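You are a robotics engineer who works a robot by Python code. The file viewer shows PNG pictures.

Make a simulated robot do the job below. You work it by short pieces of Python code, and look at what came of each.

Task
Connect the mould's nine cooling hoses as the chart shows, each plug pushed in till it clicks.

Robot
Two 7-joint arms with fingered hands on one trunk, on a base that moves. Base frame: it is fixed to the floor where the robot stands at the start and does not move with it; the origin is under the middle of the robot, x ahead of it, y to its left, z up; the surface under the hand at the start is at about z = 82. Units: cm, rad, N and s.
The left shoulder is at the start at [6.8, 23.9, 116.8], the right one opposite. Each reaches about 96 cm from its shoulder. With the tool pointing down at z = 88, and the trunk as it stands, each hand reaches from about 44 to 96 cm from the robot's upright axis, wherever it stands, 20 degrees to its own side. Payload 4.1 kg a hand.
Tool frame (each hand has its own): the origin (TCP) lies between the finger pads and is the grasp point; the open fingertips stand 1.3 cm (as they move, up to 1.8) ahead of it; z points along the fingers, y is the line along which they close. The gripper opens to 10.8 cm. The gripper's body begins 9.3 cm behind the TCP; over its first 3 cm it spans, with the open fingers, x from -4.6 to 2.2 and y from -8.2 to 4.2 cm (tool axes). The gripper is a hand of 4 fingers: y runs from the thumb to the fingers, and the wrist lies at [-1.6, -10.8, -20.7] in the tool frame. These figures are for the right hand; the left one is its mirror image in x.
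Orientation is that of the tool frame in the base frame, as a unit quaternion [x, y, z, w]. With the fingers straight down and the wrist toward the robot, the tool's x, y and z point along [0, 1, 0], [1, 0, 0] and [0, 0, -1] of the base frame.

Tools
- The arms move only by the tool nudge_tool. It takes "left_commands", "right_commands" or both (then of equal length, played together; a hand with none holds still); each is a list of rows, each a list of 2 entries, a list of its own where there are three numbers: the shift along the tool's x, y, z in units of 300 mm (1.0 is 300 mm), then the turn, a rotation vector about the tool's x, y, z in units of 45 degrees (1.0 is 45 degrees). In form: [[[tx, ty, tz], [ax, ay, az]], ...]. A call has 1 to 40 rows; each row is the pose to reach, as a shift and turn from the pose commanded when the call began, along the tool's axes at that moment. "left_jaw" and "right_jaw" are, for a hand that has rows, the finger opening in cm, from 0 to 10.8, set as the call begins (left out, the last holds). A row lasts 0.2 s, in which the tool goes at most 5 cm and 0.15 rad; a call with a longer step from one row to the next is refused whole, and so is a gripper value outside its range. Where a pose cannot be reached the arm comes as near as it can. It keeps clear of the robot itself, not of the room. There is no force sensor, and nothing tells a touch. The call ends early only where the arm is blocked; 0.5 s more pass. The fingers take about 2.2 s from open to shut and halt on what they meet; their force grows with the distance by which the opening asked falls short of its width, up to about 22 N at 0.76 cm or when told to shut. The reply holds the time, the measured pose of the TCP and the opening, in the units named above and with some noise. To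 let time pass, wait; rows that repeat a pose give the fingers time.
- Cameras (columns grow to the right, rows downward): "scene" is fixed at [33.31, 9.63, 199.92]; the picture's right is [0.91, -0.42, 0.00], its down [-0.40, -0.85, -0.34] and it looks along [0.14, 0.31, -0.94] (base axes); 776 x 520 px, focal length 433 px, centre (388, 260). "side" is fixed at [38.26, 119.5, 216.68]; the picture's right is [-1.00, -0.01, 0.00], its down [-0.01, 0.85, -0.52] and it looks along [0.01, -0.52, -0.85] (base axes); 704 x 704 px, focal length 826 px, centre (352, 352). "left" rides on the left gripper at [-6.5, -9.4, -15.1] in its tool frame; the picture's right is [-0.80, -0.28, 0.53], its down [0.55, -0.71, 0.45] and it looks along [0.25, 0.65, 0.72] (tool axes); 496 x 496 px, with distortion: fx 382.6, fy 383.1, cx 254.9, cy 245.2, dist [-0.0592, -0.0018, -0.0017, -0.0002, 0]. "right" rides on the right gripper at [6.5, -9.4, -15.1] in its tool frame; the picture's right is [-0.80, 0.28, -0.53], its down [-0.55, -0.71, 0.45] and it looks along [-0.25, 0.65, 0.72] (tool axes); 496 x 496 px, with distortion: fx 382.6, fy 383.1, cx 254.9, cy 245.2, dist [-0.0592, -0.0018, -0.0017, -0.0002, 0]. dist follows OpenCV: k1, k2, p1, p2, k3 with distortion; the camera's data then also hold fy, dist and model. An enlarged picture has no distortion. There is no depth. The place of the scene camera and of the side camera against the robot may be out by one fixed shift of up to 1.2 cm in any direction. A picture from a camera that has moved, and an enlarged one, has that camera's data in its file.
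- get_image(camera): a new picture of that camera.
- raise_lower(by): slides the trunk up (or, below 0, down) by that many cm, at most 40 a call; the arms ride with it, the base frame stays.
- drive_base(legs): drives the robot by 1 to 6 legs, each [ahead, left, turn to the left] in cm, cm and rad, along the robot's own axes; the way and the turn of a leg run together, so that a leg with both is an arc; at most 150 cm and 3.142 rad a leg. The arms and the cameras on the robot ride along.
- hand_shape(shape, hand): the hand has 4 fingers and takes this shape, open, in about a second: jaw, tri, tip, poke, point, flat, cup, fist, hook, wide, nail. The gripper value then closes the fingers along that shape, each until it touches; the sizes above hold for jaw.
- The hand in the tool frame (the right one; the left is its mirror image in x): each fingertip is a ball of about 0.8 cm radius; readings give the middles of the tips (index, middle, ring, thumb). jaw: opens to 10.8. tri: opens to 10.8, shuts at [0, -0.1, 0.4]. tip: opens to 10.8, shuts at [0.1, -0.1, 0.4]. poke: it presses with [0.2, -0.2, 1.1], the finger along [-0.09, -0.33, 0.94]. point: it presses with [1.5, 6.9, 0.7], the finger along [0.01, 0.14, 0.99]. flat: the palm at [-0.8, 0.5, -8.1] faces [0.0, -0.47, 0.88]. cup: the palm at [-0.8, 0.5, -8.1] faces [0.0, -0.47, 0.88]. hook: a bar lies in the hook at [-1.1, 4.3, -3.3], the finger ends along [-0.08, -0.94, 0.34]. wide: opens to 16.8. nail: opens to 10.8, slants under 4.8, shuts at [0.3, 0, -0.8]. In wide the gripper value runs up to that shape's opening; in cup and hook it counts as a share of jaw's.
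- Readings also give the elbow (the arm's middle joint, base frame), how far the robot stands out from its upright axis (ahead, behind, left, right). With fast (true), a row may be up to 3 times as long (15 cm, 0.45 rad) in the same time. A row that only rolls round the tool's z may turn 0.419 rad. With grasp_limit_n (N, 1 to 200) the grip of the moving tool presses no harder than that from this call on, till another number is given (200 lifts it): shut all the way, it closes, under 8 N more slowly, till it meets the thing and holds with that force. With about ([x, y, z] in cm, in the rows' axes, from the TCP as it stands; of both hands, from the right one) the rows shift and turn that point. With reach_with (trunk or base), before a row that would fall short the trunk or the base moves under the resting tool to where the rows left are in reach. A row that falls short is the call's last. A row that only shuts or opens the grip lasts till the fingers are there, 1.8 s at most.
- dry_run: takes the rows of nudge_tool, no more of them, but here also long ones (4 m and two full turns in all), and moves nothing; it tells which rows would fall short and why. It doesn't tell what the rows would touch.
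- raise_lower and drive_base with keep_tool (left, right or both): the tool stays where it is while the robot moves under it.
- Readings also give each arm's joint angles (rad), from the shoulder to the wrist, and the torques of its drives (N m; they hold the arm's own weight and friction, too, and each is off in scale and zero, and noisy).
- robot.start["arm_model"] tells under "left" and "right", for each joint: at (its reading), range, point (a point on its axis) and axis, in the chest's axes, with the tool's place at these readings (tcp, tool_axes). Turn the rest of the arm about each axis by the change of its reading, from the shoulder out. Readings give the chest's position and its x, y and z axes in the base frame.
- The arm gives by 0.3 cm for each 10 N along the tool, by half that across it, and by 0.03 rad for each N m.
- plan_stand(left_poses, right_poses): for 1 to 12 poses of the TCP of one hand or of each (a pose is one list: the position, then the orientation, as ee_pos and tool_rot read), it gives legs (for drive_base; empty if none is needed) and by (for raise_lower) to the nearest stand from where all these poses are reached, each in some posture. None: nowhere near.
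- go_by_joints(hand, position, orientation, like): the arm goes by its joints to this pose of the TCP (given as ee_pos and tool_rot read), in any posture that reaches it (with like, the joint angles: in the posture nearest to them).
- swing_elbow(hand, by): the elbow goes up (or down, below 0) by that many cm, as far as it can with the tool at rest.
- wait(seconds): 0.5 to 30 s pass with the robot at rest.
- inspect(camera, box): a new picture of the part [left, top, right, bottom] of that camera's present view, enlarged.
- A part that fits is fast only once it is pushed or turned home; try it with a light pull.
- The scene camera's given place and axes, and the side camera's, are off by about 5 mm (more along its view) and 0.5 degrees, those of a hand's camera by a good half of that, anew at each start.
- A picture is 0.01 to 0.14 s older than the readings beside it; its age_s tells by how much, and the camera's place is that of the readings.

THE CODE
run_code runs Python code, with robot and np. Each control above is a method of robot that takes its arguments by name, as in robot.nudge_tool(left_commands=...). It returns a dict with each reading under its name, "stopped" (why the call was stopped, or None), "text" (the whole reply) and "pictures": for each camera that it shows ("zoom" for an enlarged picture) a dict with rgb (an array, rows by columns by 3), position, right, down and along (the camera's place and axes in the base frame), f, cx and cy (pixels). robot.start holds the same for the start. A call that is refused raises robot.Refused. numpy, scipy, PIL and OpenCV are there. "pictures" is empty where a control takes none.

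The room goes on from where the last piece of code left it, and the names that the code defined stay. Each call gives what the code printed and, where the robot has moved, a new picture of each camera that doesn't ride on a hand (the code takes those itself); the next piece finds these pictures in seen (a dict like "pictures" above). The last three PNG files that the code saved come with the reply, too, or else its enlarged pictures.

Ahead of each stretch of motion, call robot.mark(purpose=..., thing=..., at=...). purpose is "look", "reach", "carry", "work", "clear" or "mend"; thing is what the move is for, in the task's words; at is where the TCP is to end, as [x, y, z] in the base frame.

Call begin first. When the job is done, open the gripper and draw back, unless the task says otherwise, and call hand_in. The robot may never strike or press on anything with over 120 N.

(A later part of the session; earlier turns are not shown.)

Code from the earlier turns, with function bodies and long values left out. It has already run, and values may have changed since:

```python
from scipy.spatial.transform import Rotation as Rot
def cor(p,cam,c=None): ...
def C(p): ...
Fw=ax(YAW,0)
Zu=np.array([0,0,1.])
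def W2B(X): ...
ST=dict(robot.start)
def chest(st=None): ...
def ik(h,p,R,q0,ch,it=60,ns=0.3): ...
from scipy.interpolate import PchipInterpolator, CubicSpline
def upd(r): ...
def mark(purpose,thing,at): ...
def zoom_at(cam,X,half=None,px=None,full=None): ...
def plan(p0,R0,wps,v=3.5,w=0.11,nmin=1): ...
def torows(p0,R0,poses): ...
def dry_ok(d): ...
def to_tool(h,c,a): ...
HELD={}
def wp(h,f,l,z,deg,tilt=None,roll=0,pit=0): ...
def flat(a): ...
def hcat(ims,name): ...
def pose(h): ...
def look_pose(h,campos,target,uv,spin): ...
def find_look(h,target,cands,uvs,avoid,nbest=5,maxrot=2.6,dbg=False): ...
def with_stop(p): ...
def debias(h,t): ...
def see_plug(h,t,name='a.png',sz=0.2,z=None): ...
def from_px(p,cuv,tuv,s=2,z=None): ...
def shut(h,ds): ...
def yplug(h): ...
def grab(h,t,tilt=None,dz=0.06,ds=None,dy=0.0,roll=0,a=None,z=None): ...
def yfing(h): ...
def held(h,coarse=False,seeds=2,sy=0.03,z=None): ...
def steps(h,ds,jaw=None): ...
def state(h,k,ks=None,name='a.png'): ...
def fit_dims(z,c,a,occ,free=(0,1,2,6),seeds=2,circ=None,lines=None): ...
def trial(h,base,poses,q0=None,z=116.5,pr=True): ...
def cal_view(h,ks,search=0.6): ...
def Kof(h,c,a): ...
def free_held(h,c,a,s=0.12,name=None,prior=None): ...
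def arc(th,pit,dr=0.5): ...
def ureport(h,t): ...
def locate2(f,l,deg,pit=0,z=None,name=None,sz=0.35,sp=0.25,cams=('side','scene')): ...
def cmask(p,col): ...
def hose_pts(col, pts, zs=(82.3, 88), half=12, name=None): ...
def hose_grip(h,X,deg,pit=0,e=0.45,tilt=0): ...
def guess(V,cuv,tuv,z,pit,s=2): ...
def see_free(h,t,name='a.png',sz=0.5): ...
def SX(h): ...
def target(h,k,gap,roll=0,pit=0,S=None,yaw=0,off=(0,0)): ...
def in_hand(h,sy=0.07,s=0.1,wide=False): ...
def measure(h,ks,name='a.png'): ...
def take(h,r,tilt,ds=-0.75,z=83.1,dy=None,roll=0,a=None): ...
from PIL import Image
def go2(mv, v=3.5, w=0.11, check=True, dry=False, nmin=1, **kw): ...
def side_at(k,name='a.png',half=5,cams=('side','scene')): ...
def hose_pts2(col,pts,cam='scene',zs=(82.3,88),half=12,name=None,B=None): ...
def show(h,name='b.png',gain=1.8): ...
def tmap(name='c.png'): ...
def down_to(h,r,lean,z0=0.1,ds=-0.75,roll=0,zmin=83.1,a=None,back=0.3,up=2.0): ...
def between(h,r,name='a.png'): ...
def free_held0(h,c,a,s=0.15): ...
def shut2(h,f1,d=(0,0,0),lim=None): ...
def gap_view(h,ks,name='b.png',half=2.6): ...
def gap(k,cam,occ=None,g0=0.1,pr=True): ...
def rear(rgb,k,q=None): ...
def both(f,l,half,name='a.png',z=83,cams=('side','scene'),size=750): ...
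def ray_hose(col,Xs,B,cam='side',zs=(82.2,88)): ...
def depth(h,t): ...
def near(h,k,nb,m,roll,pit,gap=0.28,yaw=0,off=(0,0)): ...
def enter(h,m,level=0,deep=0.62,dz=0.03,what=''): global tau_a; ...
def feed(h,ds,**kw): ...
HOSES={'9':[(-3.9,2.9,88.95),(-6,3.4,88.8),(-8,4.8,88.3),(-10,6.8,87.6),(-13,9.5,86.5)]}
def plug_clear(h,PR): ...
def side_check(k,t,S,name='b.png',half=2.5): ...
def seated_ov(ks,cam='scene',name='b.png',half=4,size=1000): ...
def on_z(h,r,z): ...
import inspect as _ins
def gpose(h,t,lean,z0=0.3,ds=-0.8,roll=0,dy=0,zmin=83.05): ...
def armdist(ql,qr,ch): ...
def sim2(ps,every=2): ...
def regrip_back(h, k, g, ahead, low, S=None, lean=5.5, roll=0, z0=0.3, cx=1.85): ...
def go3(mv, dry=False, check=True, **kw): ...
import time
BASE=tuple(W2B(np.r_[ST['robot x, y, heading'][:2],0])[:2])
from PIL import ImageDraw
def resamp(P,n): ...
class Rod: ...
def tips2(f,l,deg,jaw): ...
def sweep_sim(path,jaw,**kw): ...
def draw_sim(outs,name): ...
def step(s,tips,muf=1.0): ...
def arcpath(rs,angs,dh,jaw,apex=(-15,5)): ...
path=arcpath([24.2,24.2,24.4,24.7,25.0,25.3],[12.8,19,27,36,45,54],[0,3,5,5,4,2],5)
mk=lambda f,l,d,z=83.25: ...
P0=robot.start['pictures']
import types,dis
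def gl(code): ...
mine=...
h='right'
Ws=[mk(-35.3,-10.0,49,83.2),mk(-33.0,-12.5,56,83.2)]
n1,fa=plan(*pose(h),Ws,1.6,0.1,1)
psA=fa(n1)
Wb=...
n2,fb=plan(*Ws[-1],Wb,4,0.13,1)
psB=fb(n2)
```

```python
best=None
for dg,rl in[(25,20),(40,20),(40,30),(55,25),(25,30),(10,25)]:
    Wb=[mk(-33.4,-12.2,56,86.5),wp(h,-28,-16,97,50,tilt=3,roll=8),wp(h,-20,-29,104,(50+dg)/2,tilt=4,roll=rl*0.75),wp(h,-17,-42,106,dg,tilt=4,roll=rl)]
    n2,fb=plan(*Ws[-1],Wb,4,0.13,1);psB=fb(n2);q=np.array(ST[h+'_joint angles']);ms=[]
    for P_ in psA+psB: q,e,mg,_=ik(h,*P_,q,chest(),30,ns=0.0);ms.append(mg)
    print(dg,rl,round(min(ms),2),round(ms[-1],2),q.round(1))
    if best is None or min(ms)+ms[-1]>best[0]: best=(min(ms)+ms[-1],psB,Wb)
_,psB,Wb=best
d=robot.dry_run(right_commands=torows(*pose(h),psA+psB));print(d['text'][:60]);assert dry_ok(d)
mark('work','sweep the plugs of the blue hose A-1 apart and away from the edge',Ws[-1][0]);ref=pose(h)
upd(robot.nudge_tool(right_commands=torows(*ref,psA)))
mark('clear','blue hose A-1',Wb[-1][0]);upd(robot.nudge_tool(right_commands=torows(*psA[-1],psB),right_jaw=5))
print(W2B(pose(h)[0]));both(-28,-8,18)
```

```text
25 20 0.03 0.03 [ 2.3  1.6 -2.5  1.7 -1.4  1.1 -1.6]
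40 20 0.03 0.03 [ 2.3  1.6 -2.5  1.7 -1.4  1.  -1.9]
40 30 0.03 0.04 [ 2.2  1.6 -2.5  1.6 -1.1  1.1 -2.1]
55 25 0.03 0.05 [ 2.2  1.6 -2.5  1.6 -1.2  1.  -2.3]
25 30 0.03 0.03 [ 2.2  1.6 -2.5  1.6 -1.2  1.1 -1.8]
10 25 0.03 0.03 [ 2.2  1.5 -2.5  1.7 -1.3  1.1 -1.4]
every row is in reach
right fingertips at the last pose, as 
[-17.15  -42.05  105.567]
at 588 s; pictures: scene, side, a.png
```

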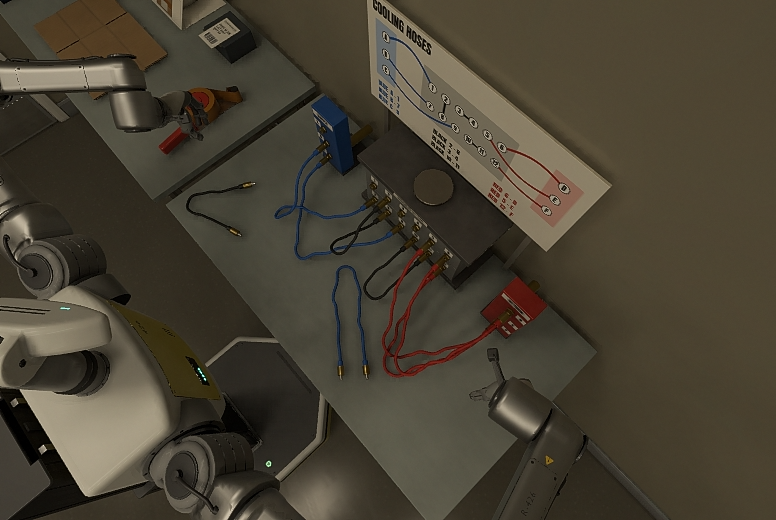

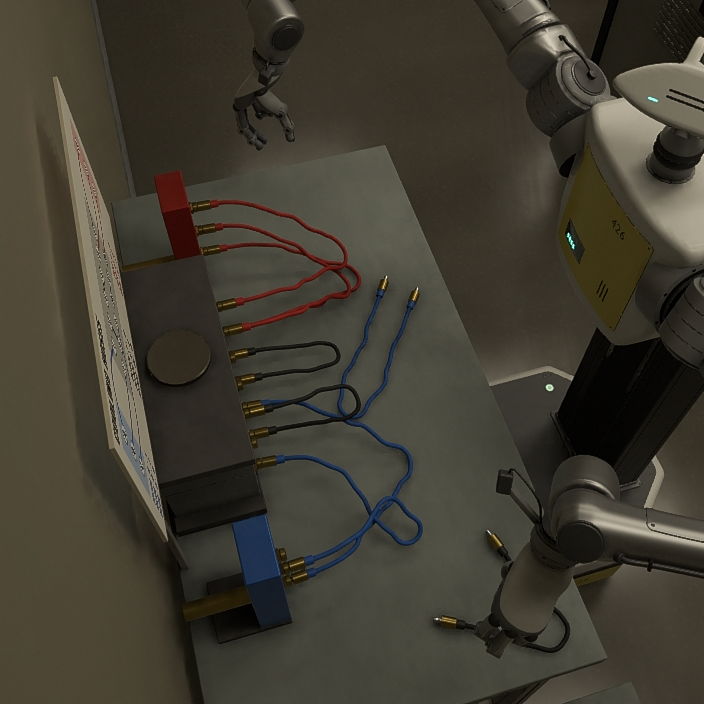

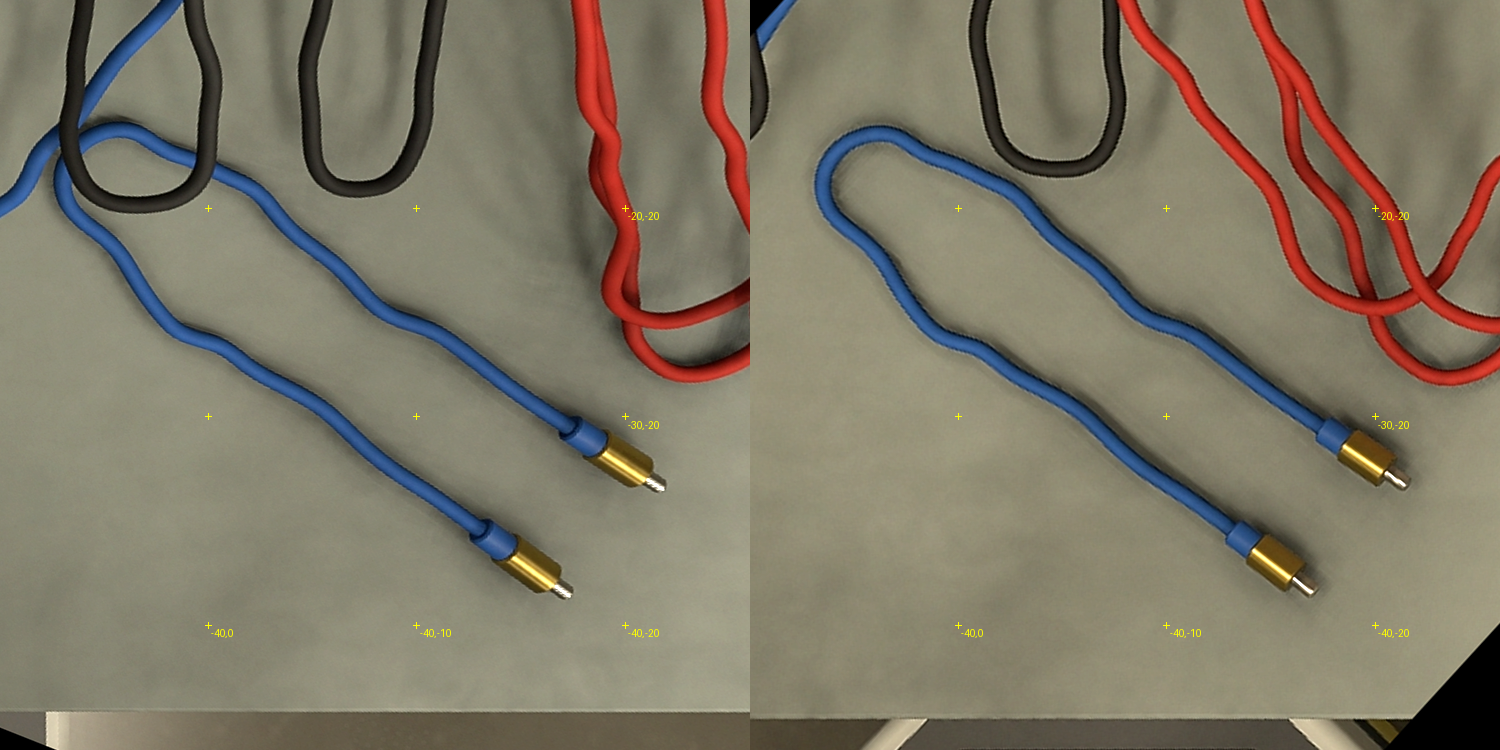

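```python
tβ=locate2(-32.2,-19.7,-125,sz=0.1);tα=locate2(-37,-15.3,-127,sz=0.1)
class Rod3:
    # P: centre line from the held plug's front to the free plug's front (bench f,l), first and last piece are the plugs
    def __init__(s,P,EI=2100,mp=17,mu=0.7,n=30,tw=0.7):
        X=np.r_[P[:1],resamp(P[1:-1],n),P[-1:]];d=np.diff(X,axis=0);s.L=np.linalg.norm(d,axis=1);th=np.unwrap(np.arctan2(d[:,1],d[:,0]))
        s.Q=Rot.from_rotvec(np.diff(th)[:,None]*np.array([0,0,1.]));s.Rj=s.Q;s.K=EI/s.L[1]*np.array([tw,1,1]);s.mu=mu
        s.w=np.ones(len(X))*s.L[1];s.w[[0,-1]]=mp*0.65;s.w[[1,-2]]=mp*0.35;s.r=np.full(len(X),0.45);s.r[[0,1,-2,-1]]=0.8
        s.p=np.r_[X[0],82.85];s.R=Rot.from_rotvec([0,0,th[0]]).as_matrix();s.X=s.fk(s.Rj)[0];s.N=s.w.copy();s.obs=np.zeros((0,4))
    def fk(s,Rj):
        M=Rj.as_matrix();Rs=[s.R]
        for m_ in M: Rs.append(Rs[-1]@m_)
        Rs=np.array(Rs);return s.p+np.r_[np.zeros((1,3)),np.cumsum(s.L[:,None]*Rs[:,:,0],0)],Rs
    def en(s,Rj,X0,N,hess=False):
        X,Rs=s.fk(Rj);dl=(s.Q.inv()*Rj).as_rotvec();n=len(X);kc=400.
        E=0.5*(s.K*dl**2).sum()+s.w@X[:,2];g=np.zeros((n,3));g[:,2]=s.w;W=np.zeros((n,3,3))
        on=X[:,0]>-44.5;pen=np.maximum(0,82.02+s.r-X[:,2])*on;E+=0.5*kc*pen@pen;g[:,2]-=kc*pen;W[:,2,2]+=kc*((82.05+s.r-X[:,2]>0)&on)
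        D=(X-X0)[:,:2];nr=np.sqrt((D**2).sum(1)+0.02**2);E+=s.mu*N@nr;c=s.mu*N/nr;g[:,:2]+=c[:,None]*D;W[:,0,0]+=c;W[:,1,1]+=c
        if len(s.obs):
            v=X[:,None]-s.obs[None,:,:3];d=np.linalg.norm(v,axis=2);pn=np.maximum(0,s.r[:,None]+s.obs[None,:,3]-d)
            for i,j in zip(*np.nonzero(pn)): u=v[i,j]/d[i,j];E+=20*pn[i,j]**2;g[i]-=40*pn[i,j]*u;W[i]+=40*np.outer(u,u)
        if not hess: return E
        m=n-2;J=np.cross(Rs[1:].transpose(0,2,1)[None],(X[:,None]-X[None,1:-1])[:,:,None]);J*=(np.arange(n)[:,None]>np.arange(1,n-1)[None])[:,:,None,None];J=J.reshape(n,3*m,3)
        G=np.einsum('nik,nk->i',J,g)+(s.K*dl).ravel();H=np.einsum('nik,njk->ij',J@W,J,optimize=True)+np.diag(np.tile(s.K,m));return E,G,H,kc*pen
    def step(s,p,R,it=25):
        X0=s.X;s.p,s.R=p,R
        for k_ in range(it):
            E,G,H,N=s.en(s.Rj,X0,s.N,True);dz=-np.linalg.solve(H,G);a=min(1,0.15/max(np.abs(dz).max(),1e-9))
            for _ in range(8):
                Rj=s.Rj*Rot.from_rotvec(a*dz.reshape(-1,3))
                if s.en(Rj,X0,s.N)<E: s.Rj=Rj;break
                a*=0.4
            else: break
            if k_>=4 and k_%3==1: s.N=0.5*s.N+0.5*np.minimum(N,3*s.w+10)
            if k_>7 and abs(G@dz)<0.02: break
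        s.X=s.fk(s.Rj)[0];s.N=0.5*s.N+0.5*np.minimum(s.en(s.Rj,X0,s.N,True)[3],3*s.w+10)
def Rplug(deg,roll=0,pit=0): return Rot.from_euler('ZYX',[deg+180,pit,roll],degrees=True).as_matrix()
def carry_sim(r,path,ds=0.7):
    out=[]
    for a,b in zip(path[:-1],path[1:]):
        a,b=np.array(a,float),np.array(b,float);n=int(max(np.linalg.norm((b-a)[:3])/ds,np.abs(b-a)[3:].max()/2.0))+1
        for i in range(1,n+1):
            x=a+(b-a)*i/n;R_=Rplug(*x[3:]);r.step(x[:3]-R_[:,0]*1.9,R_)
        out.append(r.X.copy())
    return out
def draw3(outs,name,obs=None,sc=9):
    ims=[]
    for out in outs:
        im=Image.new('RGB',(760,760),'white');d=ImageDraw.Draw(im);T=lambda p:((56-p[1])*sc,(2-p[0])*sc);S_=lambda p:((56-p[1])*sc,750-(p[2]-80)*sc)
        d.line([T((-44.3,60)),T((-44.3,-35))],fill='gray');d.line([T((0,60)),T((0,-35))],fill='gray');d.line([S_((0,60,82)),S_((0,-35,82))],fill='gray')
        for o_ in (obs if obs is not None else []):
            for F_ in(T,S_): x,y=F_(o_);d.ellipse([x-3,y-3,x+3,y+3],fill='lightgray')
        for j,X in enumerate(out):
            col=(int(255*j/max(1,len(out)-1)),0,255-int(255*j/max(1,len(out)-1)))
            for F_ in(T,S_): d.line([F_(p) for p in X],fill=col,width=2);d.line([F_(X[0]),F_(X[1])],fill='green',width=6);d.line([F_(X[-1]),F_(X[-2])],fill=col,width=7)
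        X=out[-1];a=X[-1]-X[-2];print('free plug',(X[-1]*.7+X[-2]*.3).round(1),'hd',round(np.degrees(np.arctan2(a[1],a[0]))),'min f',min(o[:,0].min() for o in out).round(1));ims.append(im)
    hcat(ims,name)
px_=np.array([(645,476),(568,427),(500,382),(440,337),(385,315),(345,272),(295,232),(255,190),(205,165),(165,148),(125,130),(85,140),(63,175),(70,212),(105,240),(140,290),(180,332),(215,343),(265,378),(320,408),(375,462),(430,497),(480,530),(552,582)],float)
B1xy=np.c_[-28-(px_[:,1]-375)/20.83,-8-(px_[:,0]-375)/20.83]
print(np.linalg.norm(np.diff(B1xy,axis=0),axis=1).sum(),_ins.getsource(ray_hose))
both(-17,20,18)
```

```text
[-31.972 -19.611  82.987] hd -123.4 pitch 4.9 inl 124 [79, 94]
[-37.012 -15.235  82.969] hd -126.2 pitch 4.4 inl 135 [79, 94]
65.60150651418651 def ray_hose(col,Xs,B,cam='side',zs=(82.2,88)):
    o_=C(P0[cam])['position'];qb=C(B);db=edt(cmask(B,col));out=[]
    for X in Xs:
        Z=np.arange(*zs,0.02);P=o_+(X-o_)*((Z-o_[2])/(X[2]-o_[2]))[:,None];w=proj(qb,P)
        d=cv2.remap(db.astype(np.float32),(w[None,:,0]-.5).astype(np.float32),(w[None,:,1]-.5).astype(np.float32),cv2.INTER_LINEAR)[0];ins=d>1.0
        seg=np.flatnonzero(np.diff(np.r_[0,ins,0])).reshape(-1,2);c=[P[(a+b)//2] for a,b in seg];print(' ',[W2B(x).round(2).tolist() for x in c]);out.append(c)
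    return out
at 588 s; pictures: a.png
```

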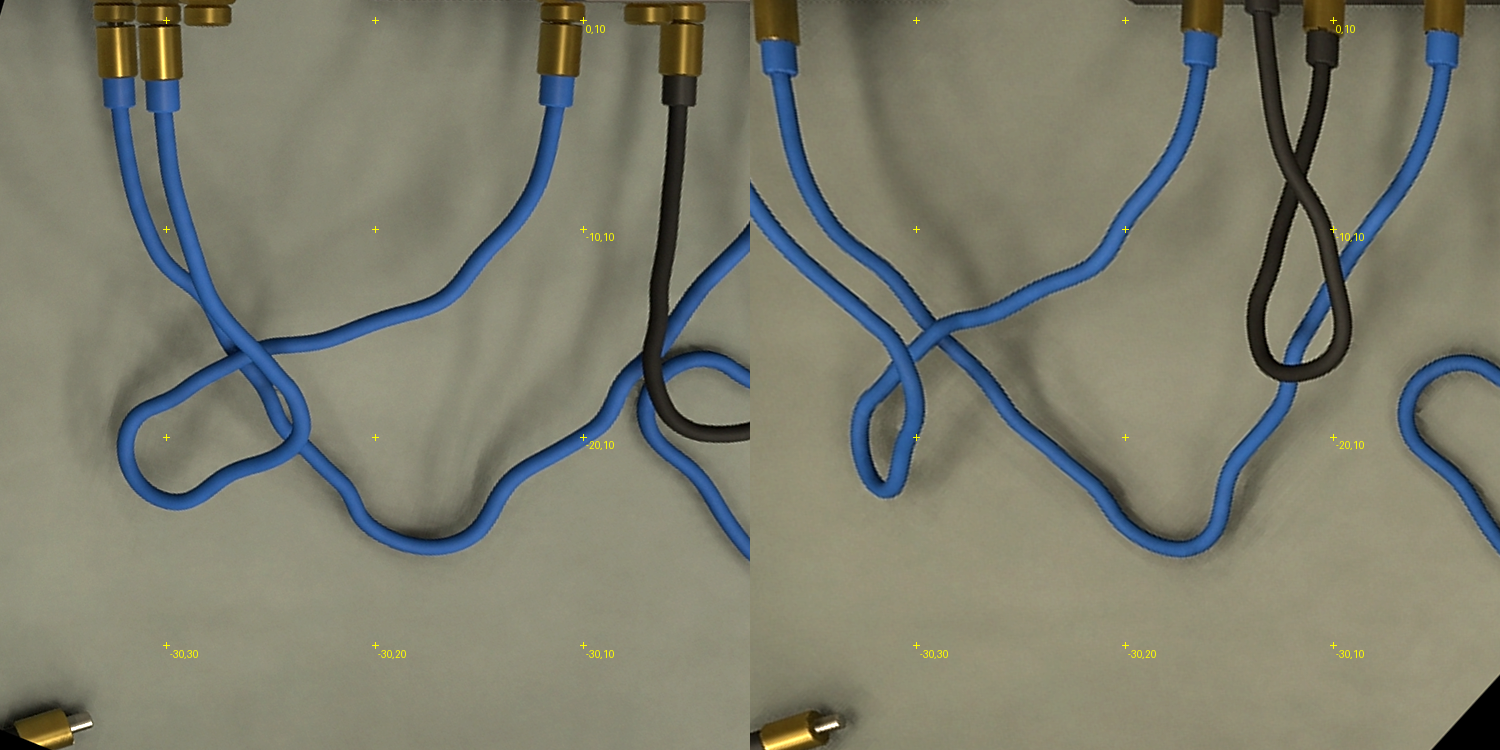

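```python
def tri_curve(pa,pb,ctr=(-17,20),ppc=20.83,z0=83):
    un=lambda P,dx:np.c_[ctr[0]-(np.array(P,float)[:,1]-375)/ppc,ctr[1]-(np.array(P,float)[:,0]-dx-375)/ppc]
    A_,B_=un(pa,0),un(pb,750);oa=W2B(cor(P0['side'],'side')['position']);ob=W2B(cor(P0['scene'],'scene')['position']);out=[]
    for a,b in zip(A_,B_):
        da=np.r_[a,z0]-oa;db=np.r_[b,z0]-ob;t=np.linalg.lstsq(np.c_[da,-db],ob-oa,rcond=None)[0];out.append((oa+da*t[0]+ob+db*t[1])/2)
    return np.array(out)
cB2=tri_curve([(120,105),(140,215),(190,285),(250,370),(300,445),(350,500),(430,547),(500,490),(600,420),(665,335),(745,240)],[(780,75),(810,190),(880,265),(965,360),(1025,430),(1100,490),(1180,549),(1228,470),(1280,400),(1315,315),(1380,210)])
cB3=tri_curve([(165,115),(185,230),(235,335),(300,425),(250,470),(178,502),(125,440),(190,380),(290,345),(440,300),(515,220),(555,105)],[(690,30),(760,205),(880,320),(916,410),(903,455),(885,490),(860,425),(885,375),(965,318),(1095,265),(1150,185),(1200,65)])
print(cB2.round(1),cB3.round(1))
def dens(P,d=0.6):
    P=np.array(P,float);s=np.r_[0,np.cumsum(np.linalg.norm(np.diff(P,axis=0),axis=1))];u=np.arange(0,s[-1],d);return PchipInterpolator(s,P,axis=0)(u)
cB2=np.r_[[(0,34,88)],cB2,[(-3.9,2.9,89),(0,2.75,89)]];cB3=np.r_[[(0,34,94.5),(-4,34,94.5)],cB3[1:],[(0,13.75,89)]]
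OBS=np.concatenate([dens(c) for c in(cB2,cB3,HOSES['11'],HOSES['2'],HOSES['5'])]);OBS=np.c_[OBS,np.full(len(OBS),0.5)]
pathA=[(-32,-19.6,82.85,-123,0),(-32,-19,88,-120,0),(-33,-14,94,-103,0),(-32,2,101,-72,0),(-25,21,104,-38,0),(-14,31,103.5,-10,0),(-5,34,101.3,0,0),(-1.2,34,101,0,0)]
t0=time.time();r3=Rod3(B1xy);r3.obs=OBS;o1=carry_sim(r3,pathA);print(time.time()-t0);draw3([o1],'a.png',OBS)
```

```text
[[ -3.9  33.7  87.9]
 [ -9.   32.6  87.3]
 [-12.4  30.   86.3]
 [-16.5  26.7  84.9]
 [-20.   24.1  84.5]
 [-22.8  21.2  83.2]
 [-25.3  17.4  83. ]
 [-22.   14.6  84.5]
 [-18.7  11.1  86.9]
 [-14.7   8.9  88.3]
 [-10.2   5.6  89.2]] [[ -3.9  33.7  94.6]
 [-10.   32.2  91.7]
 [-14.9  28.7  88.4]
 [-19.   26.3  89.8]
 [-21.1  27.9  88. ]
 [-22.7  30.2  85.4]
 [-19.7  32.2  84. ]
 [-17.1  29.9  85.8]
 [-15.   25.6  87.2]
 [-12.8  19.1  88.3]
 [ -9.2  16.1  89.2]
 [ -3.8  14.   88.9]]
4.72334098815918
free plug [-30.6  -1.5  82.8] hd -109 min f -37.9
at 588 s; pictures: a.png
```

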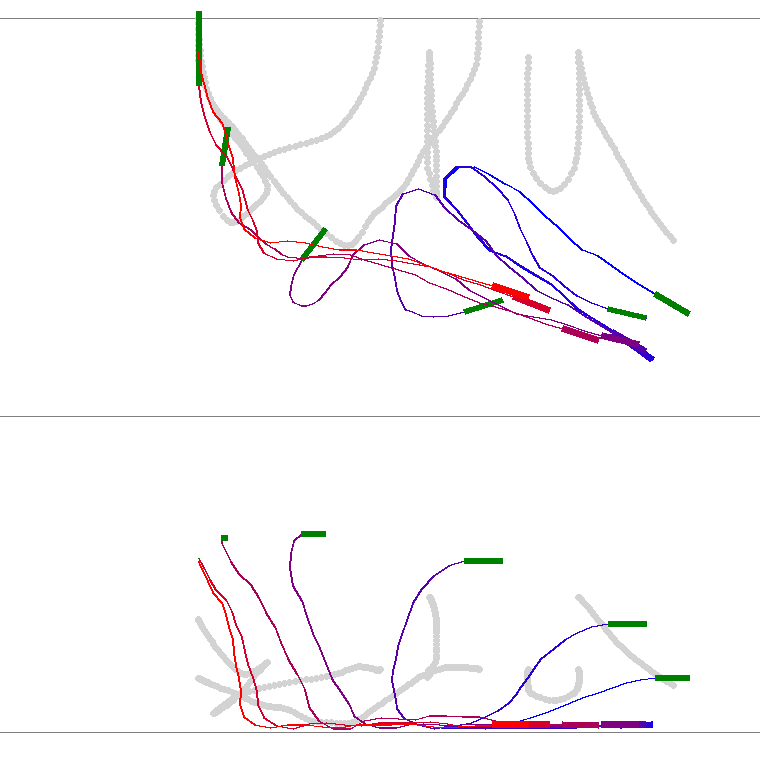

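```python
outs=[]
for kw in(dict(EI=3200,mp=17,mu=0.7),dict(EI=5500,mp=17,mu=0.5)):
    r3=Rod3(B1xy,**kw);r3.obs=OBS;outs.append(carry_sim(r3,pathA))
draw3(outs,'a.png',OBS)
h='left';G=gpose(h,tβ,6,ds=-0.75);PRE=(G[0]-flat(tβ['a'])*2.5+Zu*4.3,G[1])
W=[wp(h,-20,34,106,-40,roll=-12),wp(h,-22,12,104,-62,roll=-8),wp(h,-27,-7,98,-100),PRE]
ps=go3({h:(W,2.8,0,4.5,0.135)},dry=True);sim2(ps,2)
ct,at=to_tool(h,tβ['c'],tβ['a']) if 0 else ((tβ['c']-G[0])@G[1],tβ['a']@G[1]);HELD[h]=(ct,at)
for rl in(0,10,20):
    print('roll',rl);trial(h,BASE,[PRE,G,wp(h,-33,-14,94,-103),wp(h,-30,2,101,-72),wp(h,-23,21,104,-35,roll=-rl),wp(h,-14,31,103.5,-10,roll=-rl),target(h,'A',1.5,rl,3.5),target(h,'A',-1.1,rl,0)],z=122)
```

```text
free plug [-29.3   2.4  82.8] hd -104 min f -37.9
free plug [-29.8  11.7  82.8] hd -110 min f -40.8
20 rows: every row is in reach
left fingertips at the last pose, as now bent (base frame): [[35.3, 22.8, 87.0], [35.8, 24.6, 86.8], [33.7, 27.8, 93.0], [31.3, 25.1, 87.0]]
0  left [-23.5  49.9 106.9] e0.00 mg0.33 hand:('things2', 16.2) (72.4, 'cam', 'cam')
2  left [-21.2  42.6 106.5] e0.00 mg0.36 hand:('supply', 19.9) (66.0, 'cam', 'cam')
4  left [-20.   34.1 106. ] e0.00 mg0.40 hand:('sA', 17.3) (58.9, 'cam', 'cam')
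6  left [-20.4  25.6 105.4] e0.00 mg0.35 hand:('supply', 18.0) (50.5, 'cam', 'cam')
8  left [-21.3  17.1 104.6] e0.00 mg0.36 hand:('plate', 18.4) (42.7, 'cam', 'cam')
10  left [-22.5   9.  103.5] e0.00 mg0.39 hand:('plate', 18.9) (36.3, 'cam', 'cam')
12  left [-24.4   1.5 101.6] e0.00 mg0.41 hand:('plate', 20.2) (32.9, 'cam', 'cam')
14  left [-26.5  -5.4  98.8] e0.00 mg0.47 hand:('bench', 18.7) (31.8, 'cam', 'cam')
16  left [-28.4 -11.8  94.1] e0.00 mg0.58 hand:('bench', 14.0) (29.2, 'hand', 'hand')
18  left [-29.8 -16.1  88.7] e0.00 mg0.51 hand:('bench', 8.5) (27.5, 'hand', 'hand')
19  left [-30.1 -16.9  87.5] e0.00 mg0.48 hand:('bench', 7.4) (27.4, 'hand', 'hand')
roll 0
  [-30.1 -16.9  87.5] err 0.000 mg 0.54 worst 0.024 0.03 [ 1.7  0.1 -1.7  1.8 -2.3  1.  -1.4] elbow [-25.  18. 126.] 
  [-31.5 -19.   83.2] err 0.000 mg 0.45 worst 0.000 0.45 [ 1.6  0.  -1.7  1.7 -2.4  1.  -1.4] elbow [-26.  15. 121.] hand:bench 3.1
  [-33. -14.  94.] err 0.000 mg 0.54 worst 0.000 0.46 [ 1.9  0.1 -1.6  1.9 -2.2  1.3 -0.9] elbow [-27.  15. 133.] 
  [-30.   2. 101.] err 0.000 mg 0.30 worst 0.000 0.30 [ 2.1  0.4 -1.8  2.2 -1.9  1.3 -0.5] elbow [-29.  24. 144.] 
  [-23.  21. 104.] err 0.000 mg 0.30 worst 0.000 0.26 [ 2.   0.9 -1.9  2.2 -1.8  1.5 -0.5] elbow [-32.  41. 145.] 
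  [-14.   31.  103.5] err 0.000 mg 0.46 worst 0.000 0.33 [ 1.9  1.  -2.   1.9 -1.7  1.5 -0.5] elbow [-33.  47. 141.] 
  [ -4.7  34.1 101.1] err 0.000 mg 0.45 worst 0.000 0.45 [ 1.8  0.9 -1.9  1.4 -1.6  1.6 -0.8] elbow [-29.  44. 136.] hand:sA 3.2
  [ -2.1  34.1 101.3] err 0.000 mg 0.42 worst 0.000 0.42 [ 1.8  0.8 -1.9  1.2 -1.6  1.6 -0.9] elbow [-28.  42. 135.] hand:supply 1.1
roll 10
  [-30.1 -16.9  87.5] err 0.000 mg 0.54 worst 0.024 0.03 [ 1.7  0.1 -1.7  1.8 -2.3  1.  -1.4] elbow [-25.  18. 126.] 
  [-31.5 -19.   83.2] err 0.000 mg 0.45 worst 0.000 0.45 [ 1.6  0.  -1.7  1.7 -2.4  1.  -1.4] elbow [-26.  15. 121.] hand:bench 3.1
  [-33. -14.  94.] err 0.000 mg 0.54 worst 0.000 0.46 [ 1.9  0.1 -1.6  1.9 -2.2  1.3 -0.9] elbow [-27.  15. 133.] 
  [-30.   2. 101.] err 0.000 mg 0.30 worst 0.000 0.30 [ 2.1  0.4 -1.8  2.2 -1.9  1.3 -0.5] elbow [-29.  24. 144.] 
  [-23.  21. 104.] err 0.000 mg 0.33 worst 0.000 0.27 [ 2.   1.  -1.8  2.2 -1.7  1.4 -0.6] elbow [-34.  47. 142.] 
  [-14.   31.  103.5] err 0.000 mg 0.53 worst 0.000 0.36 [ 1.8  1.1 -1.8  1.9 -1.7  1.5 -0.6] elbow [-35.  51. 139.] 
  [ -4.7  34.2 101.1] err 0.000 mg 0.52 worst 0.000 0.52 [ 1.7  1.  -1.8  1.4 -1.6  1.5 -0.8] elbow [-31.  48. 135.] hand:sA 3.2
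  [ -2.1  34.2 101.3] err 0.000 mg 0.49 worst 0.000 0.49 [ 1.7  0.9 -1.8  1.2 -1.6  1.5 -1. ] elbow [-29.  46. 134.] hand:supply 1.1
roll 20
  [-30.1 -16.9  87.5] err 0.000 mg 0.54 worst 0.024 0.03 [ 1.7  0.1 -1.7  1.8 -2.3  1.  -1.4] elbow [-25.  18. 126.] 
  [-31.5 -19.   83.2] err 0.000 mg 0.45 worst 0.000 0.45 [ 1.6  0.  -1.7  1.7 -2.4  1.  -1.4] elbow [-26.  15. 121.] hand:bench 3.1
  [-33. -14.  94.] err 0.000 mg 0.54 worst 0.000 0.46 [ 1.9  0.1 -1.6  1.9 -2.2  1.3 -0.9] elbow [-27.  15. 133.] 
  [-30.   2. 101.] err 0.000 mg 0.30 worst 0.000 0.30 [ 2.1  0.4 -1.8  2.2 -1.9  1.3 -0.5] elbow [-29.  24. 144.] 
  [-23.  21. 104.] err 0.000 mg 0.38 worst 0.000 0.28 [ 1.8  1.1 -1.8  2.1 -1.6  1.3 -0.8] elbow [-35.  51. 139.] 
  [-14.   31.  103.5] err 0.000 mg 0.60 worst 0.000 0.40 [ 1.7  1.2 -1.7  1.8 -1.6  1.4 -0.8] elbow [-37.  54. 136.] 
  [ -4.7  34.2 101. ] err 0.000 mg 0.59 worst 0.000 0.59 [ 1.6  1.1 -1.7  1.4 -1.5  1.4 -0.9] elbow [-33.  51. 133.] hand:sA 3.2
  [ -2.1  34.2 101.2] err 0.000 mg 0.54 worst 0.000 0.54 [ 1.6  1.  -1.7  1.2 -1.5  1.5 -1. ] elbow [-31.  49. 133.] hand:supply 1.1
at 588 s; pictures: scene, side, a.png
```

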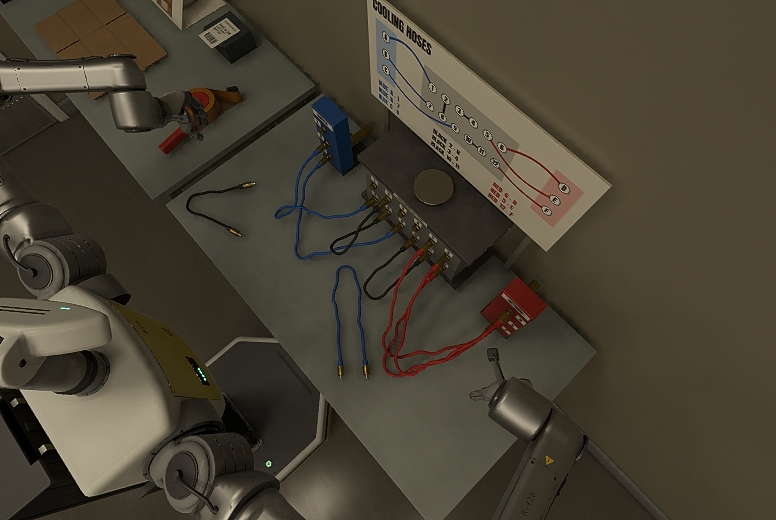

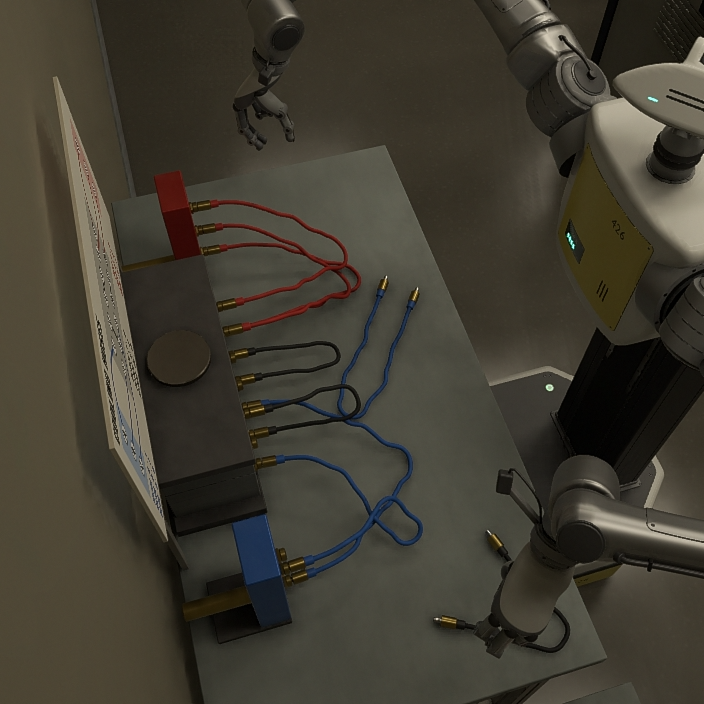

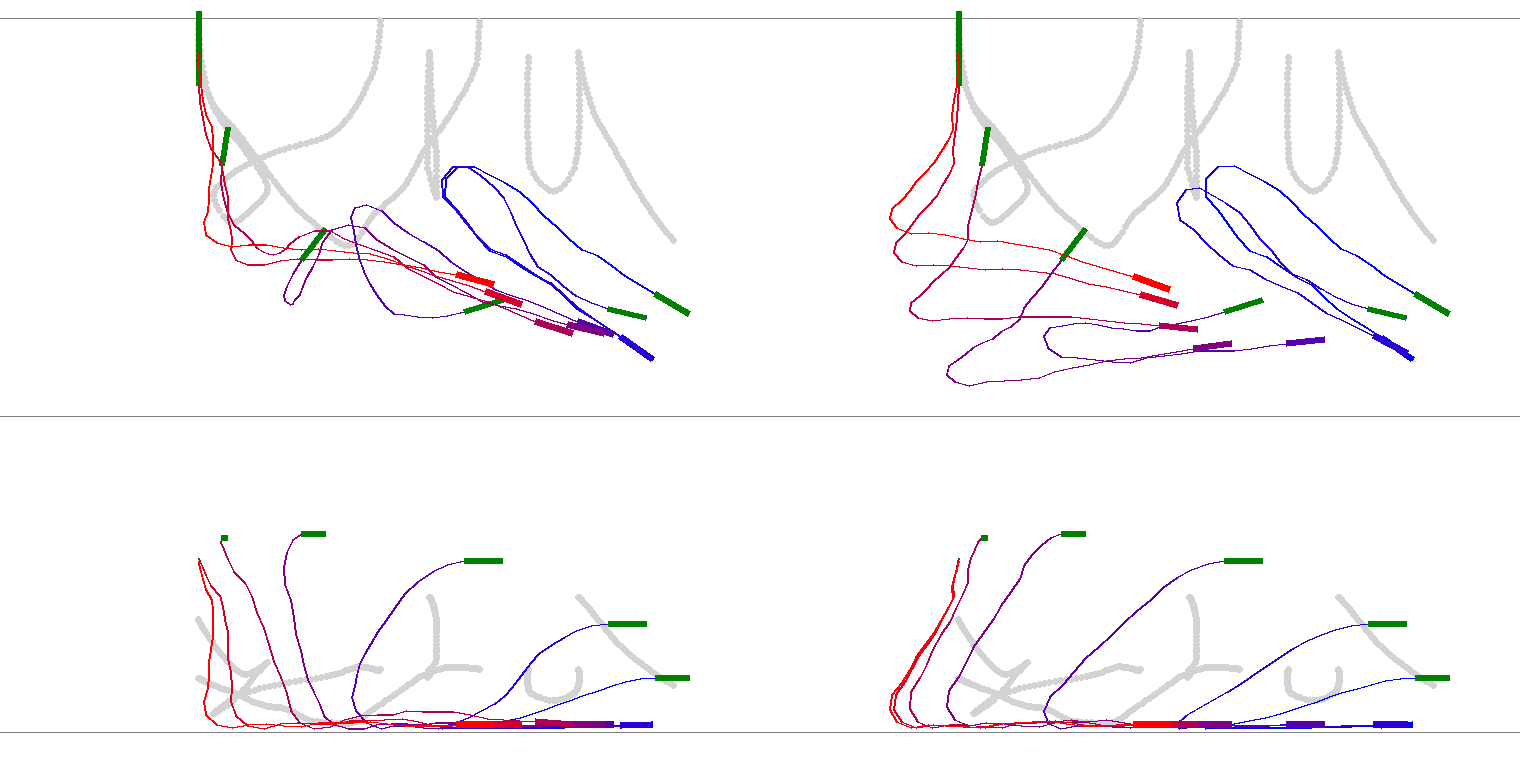

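```python
mark('reach','plug of the blue hose A-1',G[0])
go3({h:(W,2.8,0,4.5,0.135)},check=False)
r=see_free(h,tβ,sz=0.1);print(W2B(r['c']),W2B(tβ['c']));show(h)
```

```text
left n=20 at [-30.162 -16.833  87.231] err [-0.081  0.097 -0.291] rot [-0.004  0.006 -0.002] w 2.92
  seen q 0.74:  in tool: c [-2.724 -0.159  4.659] tilt 1.0 yaw -0.3 | bench [-32.091 -19.416  82.899] hd -123.8 pitch 5.3
[-32.091 -19.416  82.899] [-31.972 -19.611  82.987]
at 593 s; pictures: scene, side, a.png, b.png
```

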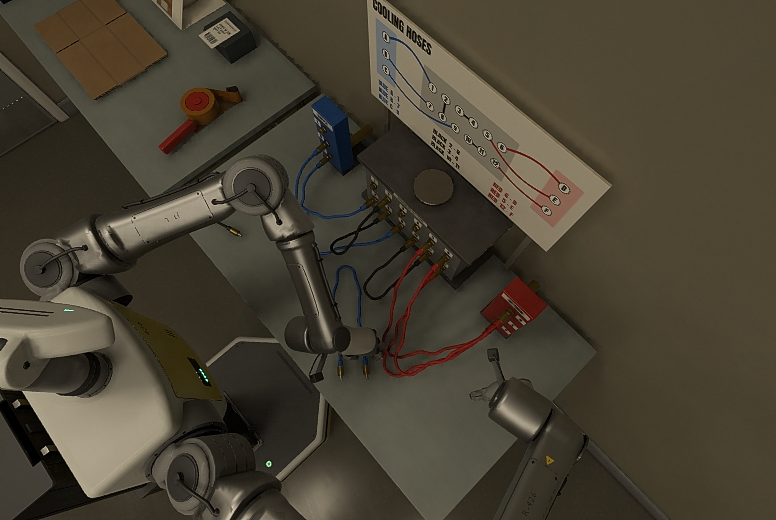

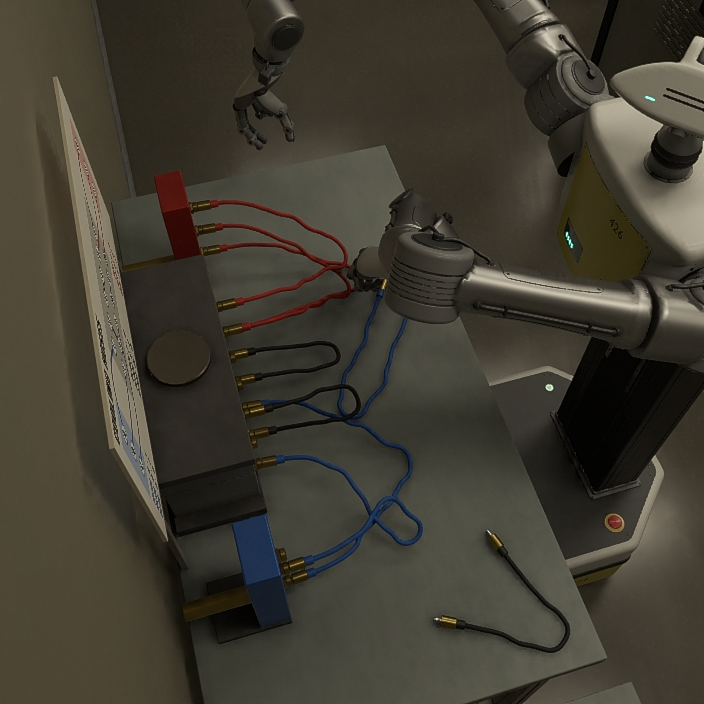

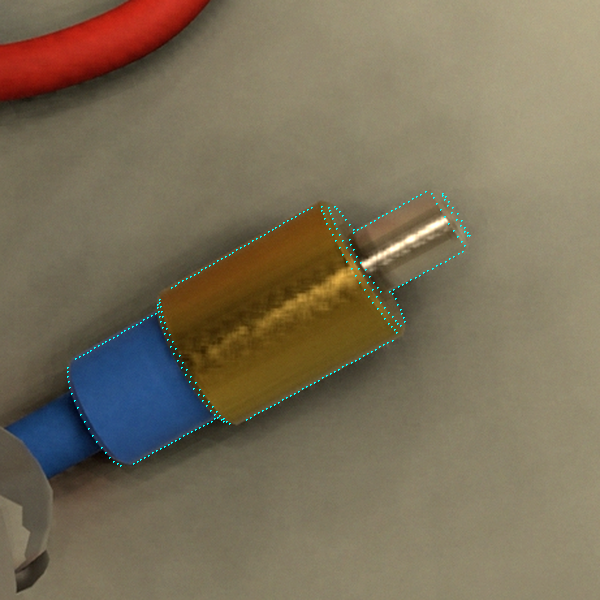

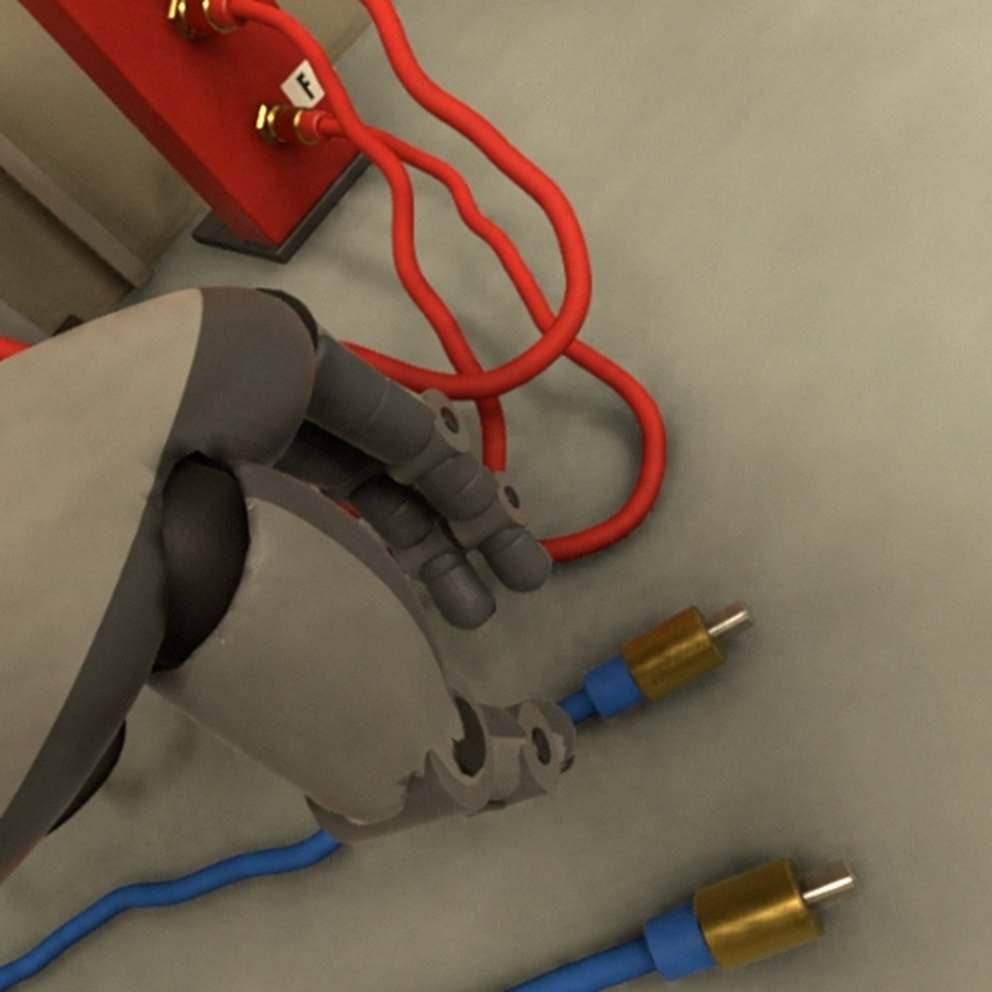

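```python
f1=down_to(h,r,6,z0=0.25,ds=-0.75,zmin=82.95,back=0.3,up=1.8);print(f1['H'],f1.get('q'))
```

```text
left n=5 at [-31.35  -18.696  83.315] err [0.228 0.133 0.236] rot [ 0.001 -0.008  0.007] w 2.98
  force [-1.7  1.9 -5.3]
  free q 0.76 w 2.98  in tool: c [-0.999 -0.213  0.346] tilt 0.4 yaw -0.6 | bench [-32.093 -19.439  83.071] hd -124.1 pitch 5.4
  axis at the thumb (y,z) [-0.202  0.339] s -1.0 tips below the axis (index, middle, thumb) [0.055 0.017 0.022] tips y [ 2.13  2.18 -2.29]
(array([-0.999, -0.213,  0.346]), array([-1.   , -0.011,  0.007])) 0.7647645990356092
at 595 s; pictures: scene, side, a.png
```

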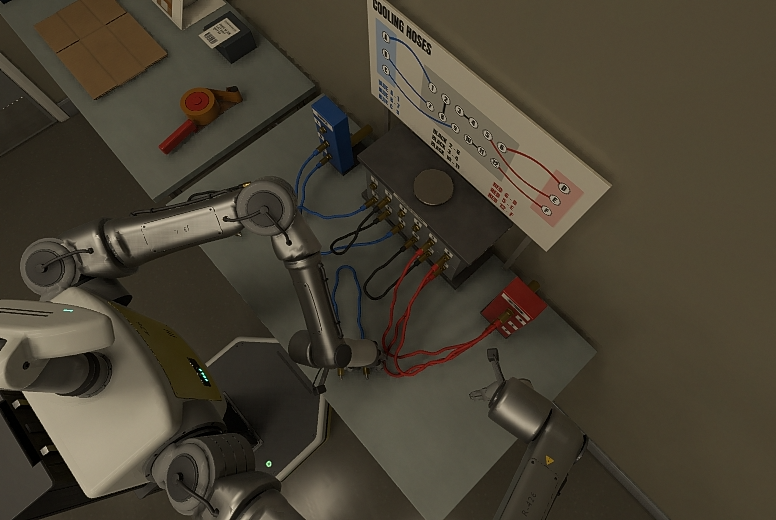

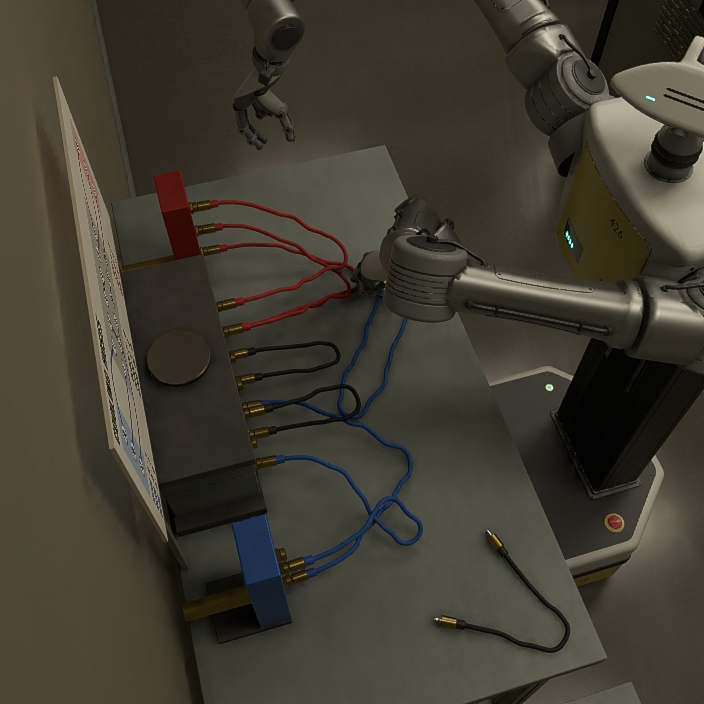

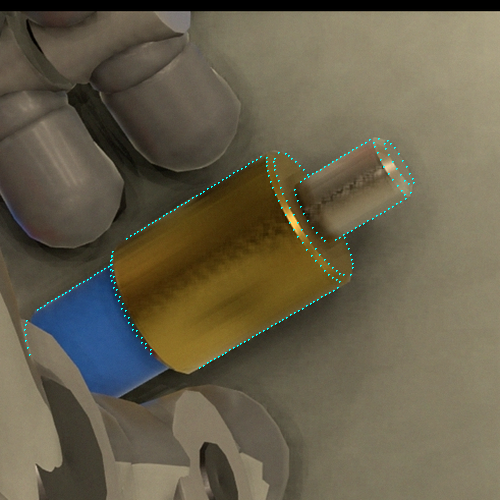

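```python
t=shut2(h,f1,d=(-0.22,-0.05,0.02),lim=200)
```

```text
shut: force [ 1.1 -1.1 -0.2] [[-0.92, 1.21, 0.44], [1.03, 1.04, 0.29], [2.71, -0.82, -6.5], [-0.01, -1.6, 0.3]]
  t 597.2 held q 0.73 K 0.02 w 0.85  in tool: c [-0.859 -0.255  0.383] tilt 4.1 yaw 0.9 | bench [-32.043 -19.349  83.088] hd -122.6 pitch 1.6
  tips below the axis [ 0.053  0.041 -0.023]
at 597 s; pictures: scene, side, a.png
```

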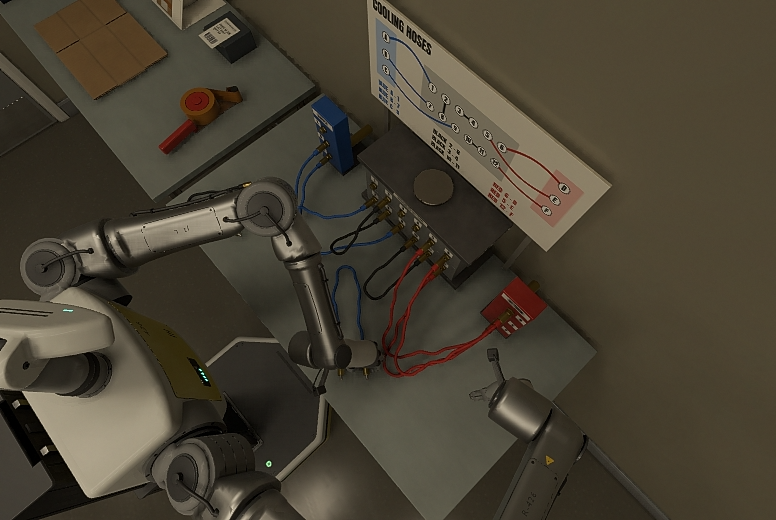

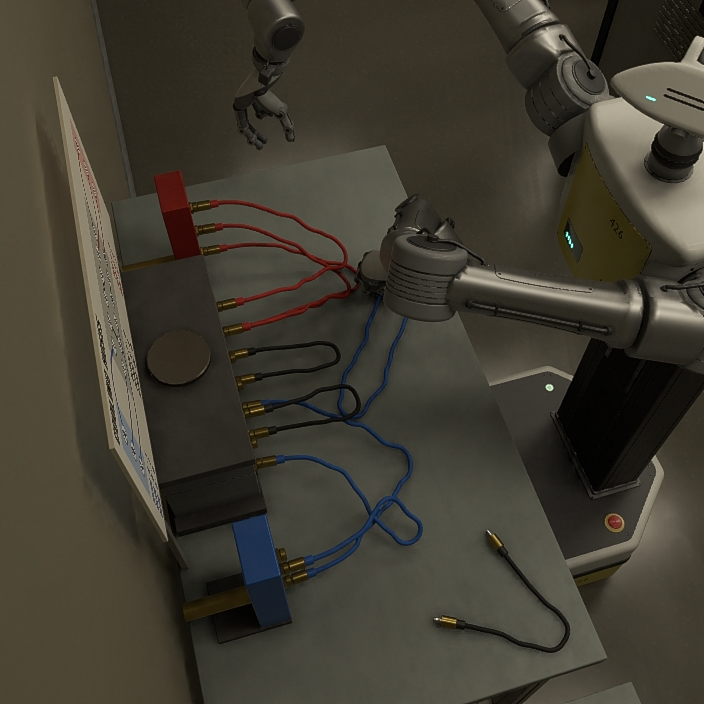

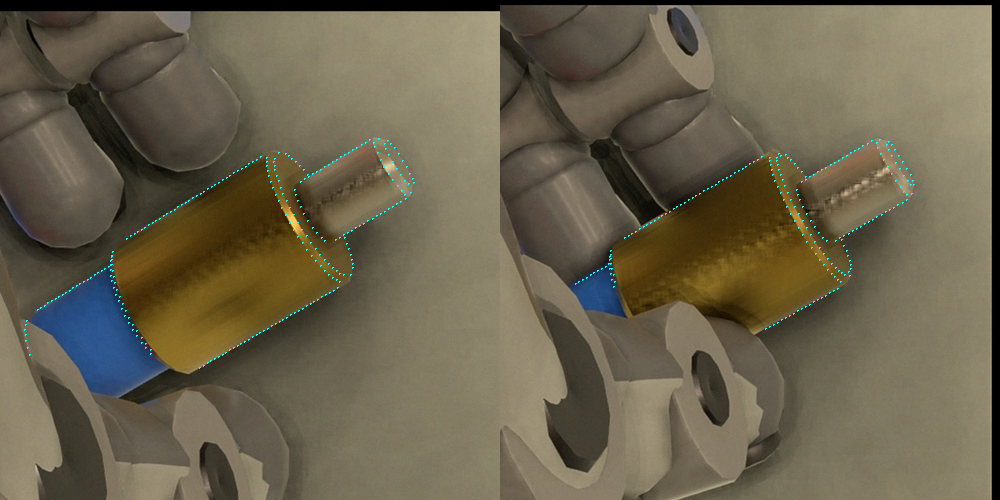

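```python
pathA=[(-32,-19.4,82.9,-123,0),(-32,-19.2,88,-121,0),(-33,-16,96,-106,0),(-31,-2,104,-76,0),(-24,17,107.5,-42,0),(-14,29,105.5,-12,0),(-5,34,101.5,0,0),(-1.2,34,101,0,0)]
outs=[]
for kw in(dict(EI=2400,mp=17,mu=0.7),dict(EI=5000,mp=17,mu=0.5)):
    r3=Rod3(B1xy,**kw);r3.obs=OBS;outs.append(carry_sim(r3,pathA))
draw3(outs,'a.png',OBS)
roll=8;P=target(h,'A',1.5,roll,3.5,off=(0,0.45));p,R=pose(h)
W=[(p+Zu*4,R),wp(h,-32.6,-15.2,96.3,-106,tilt=6),wp(h,-31,-1.2,104.3,-76,tilt=6,roll=-2),wp(h,-24.6,17.6,107.8,-42,tilt=6,roll=-8),wp(h,-14.8,29.2,105.8,-12,tilt=7,roll=-8),(P[0]-Fw*2.5+Zu*0.6,P[1]),P]
ps=go2({h:(W,None,0)},v=4,w=0.125,dry=True);sim2(ps,3)
```

```text
free plug [-31.2   1.1  82.8] hd -111 min f -37.9
free plug [-29.6  10.7  82.8] hd -109 min f -38.3
23 rows: every row is in reach
left fingertips at the last pose, as now bent (base frame): [[43.5, 81.7, 100.8], [41.7, 81.1, 100.8], [39.4, 79.5, 107.5], [43.3, 78.8, 101.3]]
0  left [-31.3 -18.7  84.9] e0.00 mg0.41 hand:('bench', 4.8) (27.7, 'hand', 'hand')
3  left [-32.5 -16.1  94.9] e0.00 mg0.52 hand:('bench', 14.8) (26.4, 'hand', 'hand')
6  left [-32.   -8.  101.6] e0.00 mg0.46 hand:('bench', 21.5) (30.6, 'hand', 'cam')
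9  left [-30.2   2.6 105.3] e0.00 mg0.31 hand:('bench', 25.1) (33.7, 'cam', 'cam')
12  left [-26.7  13.2 107.5] e0.00 mg0.28 hand:('plate', 24.4) (39.0, 'cam', 'cam')
15  left [-21.3  22.5 107.4] e0.00 mg0.39 hand:('plate', 20.1) (46.1, 'cam', 'cam')
18  left [-14.   30.  105.5] e0.00 mg0.49 hand:('sA', 12.7) (50.8, 'wrist', 'cam')
21  left [ -6.   34.3 101.8] e0.00 mg0.54 hand:('sA', 4.8) (51.8, 'wrist', 'cam')
22  left [ -4.8  34.3 101.5] e0.00 mg0.55 hand:('sA', 3.6) (51.8, 'wrist', 'cam')
at 597 s; pictures: scene, side, a.png
```

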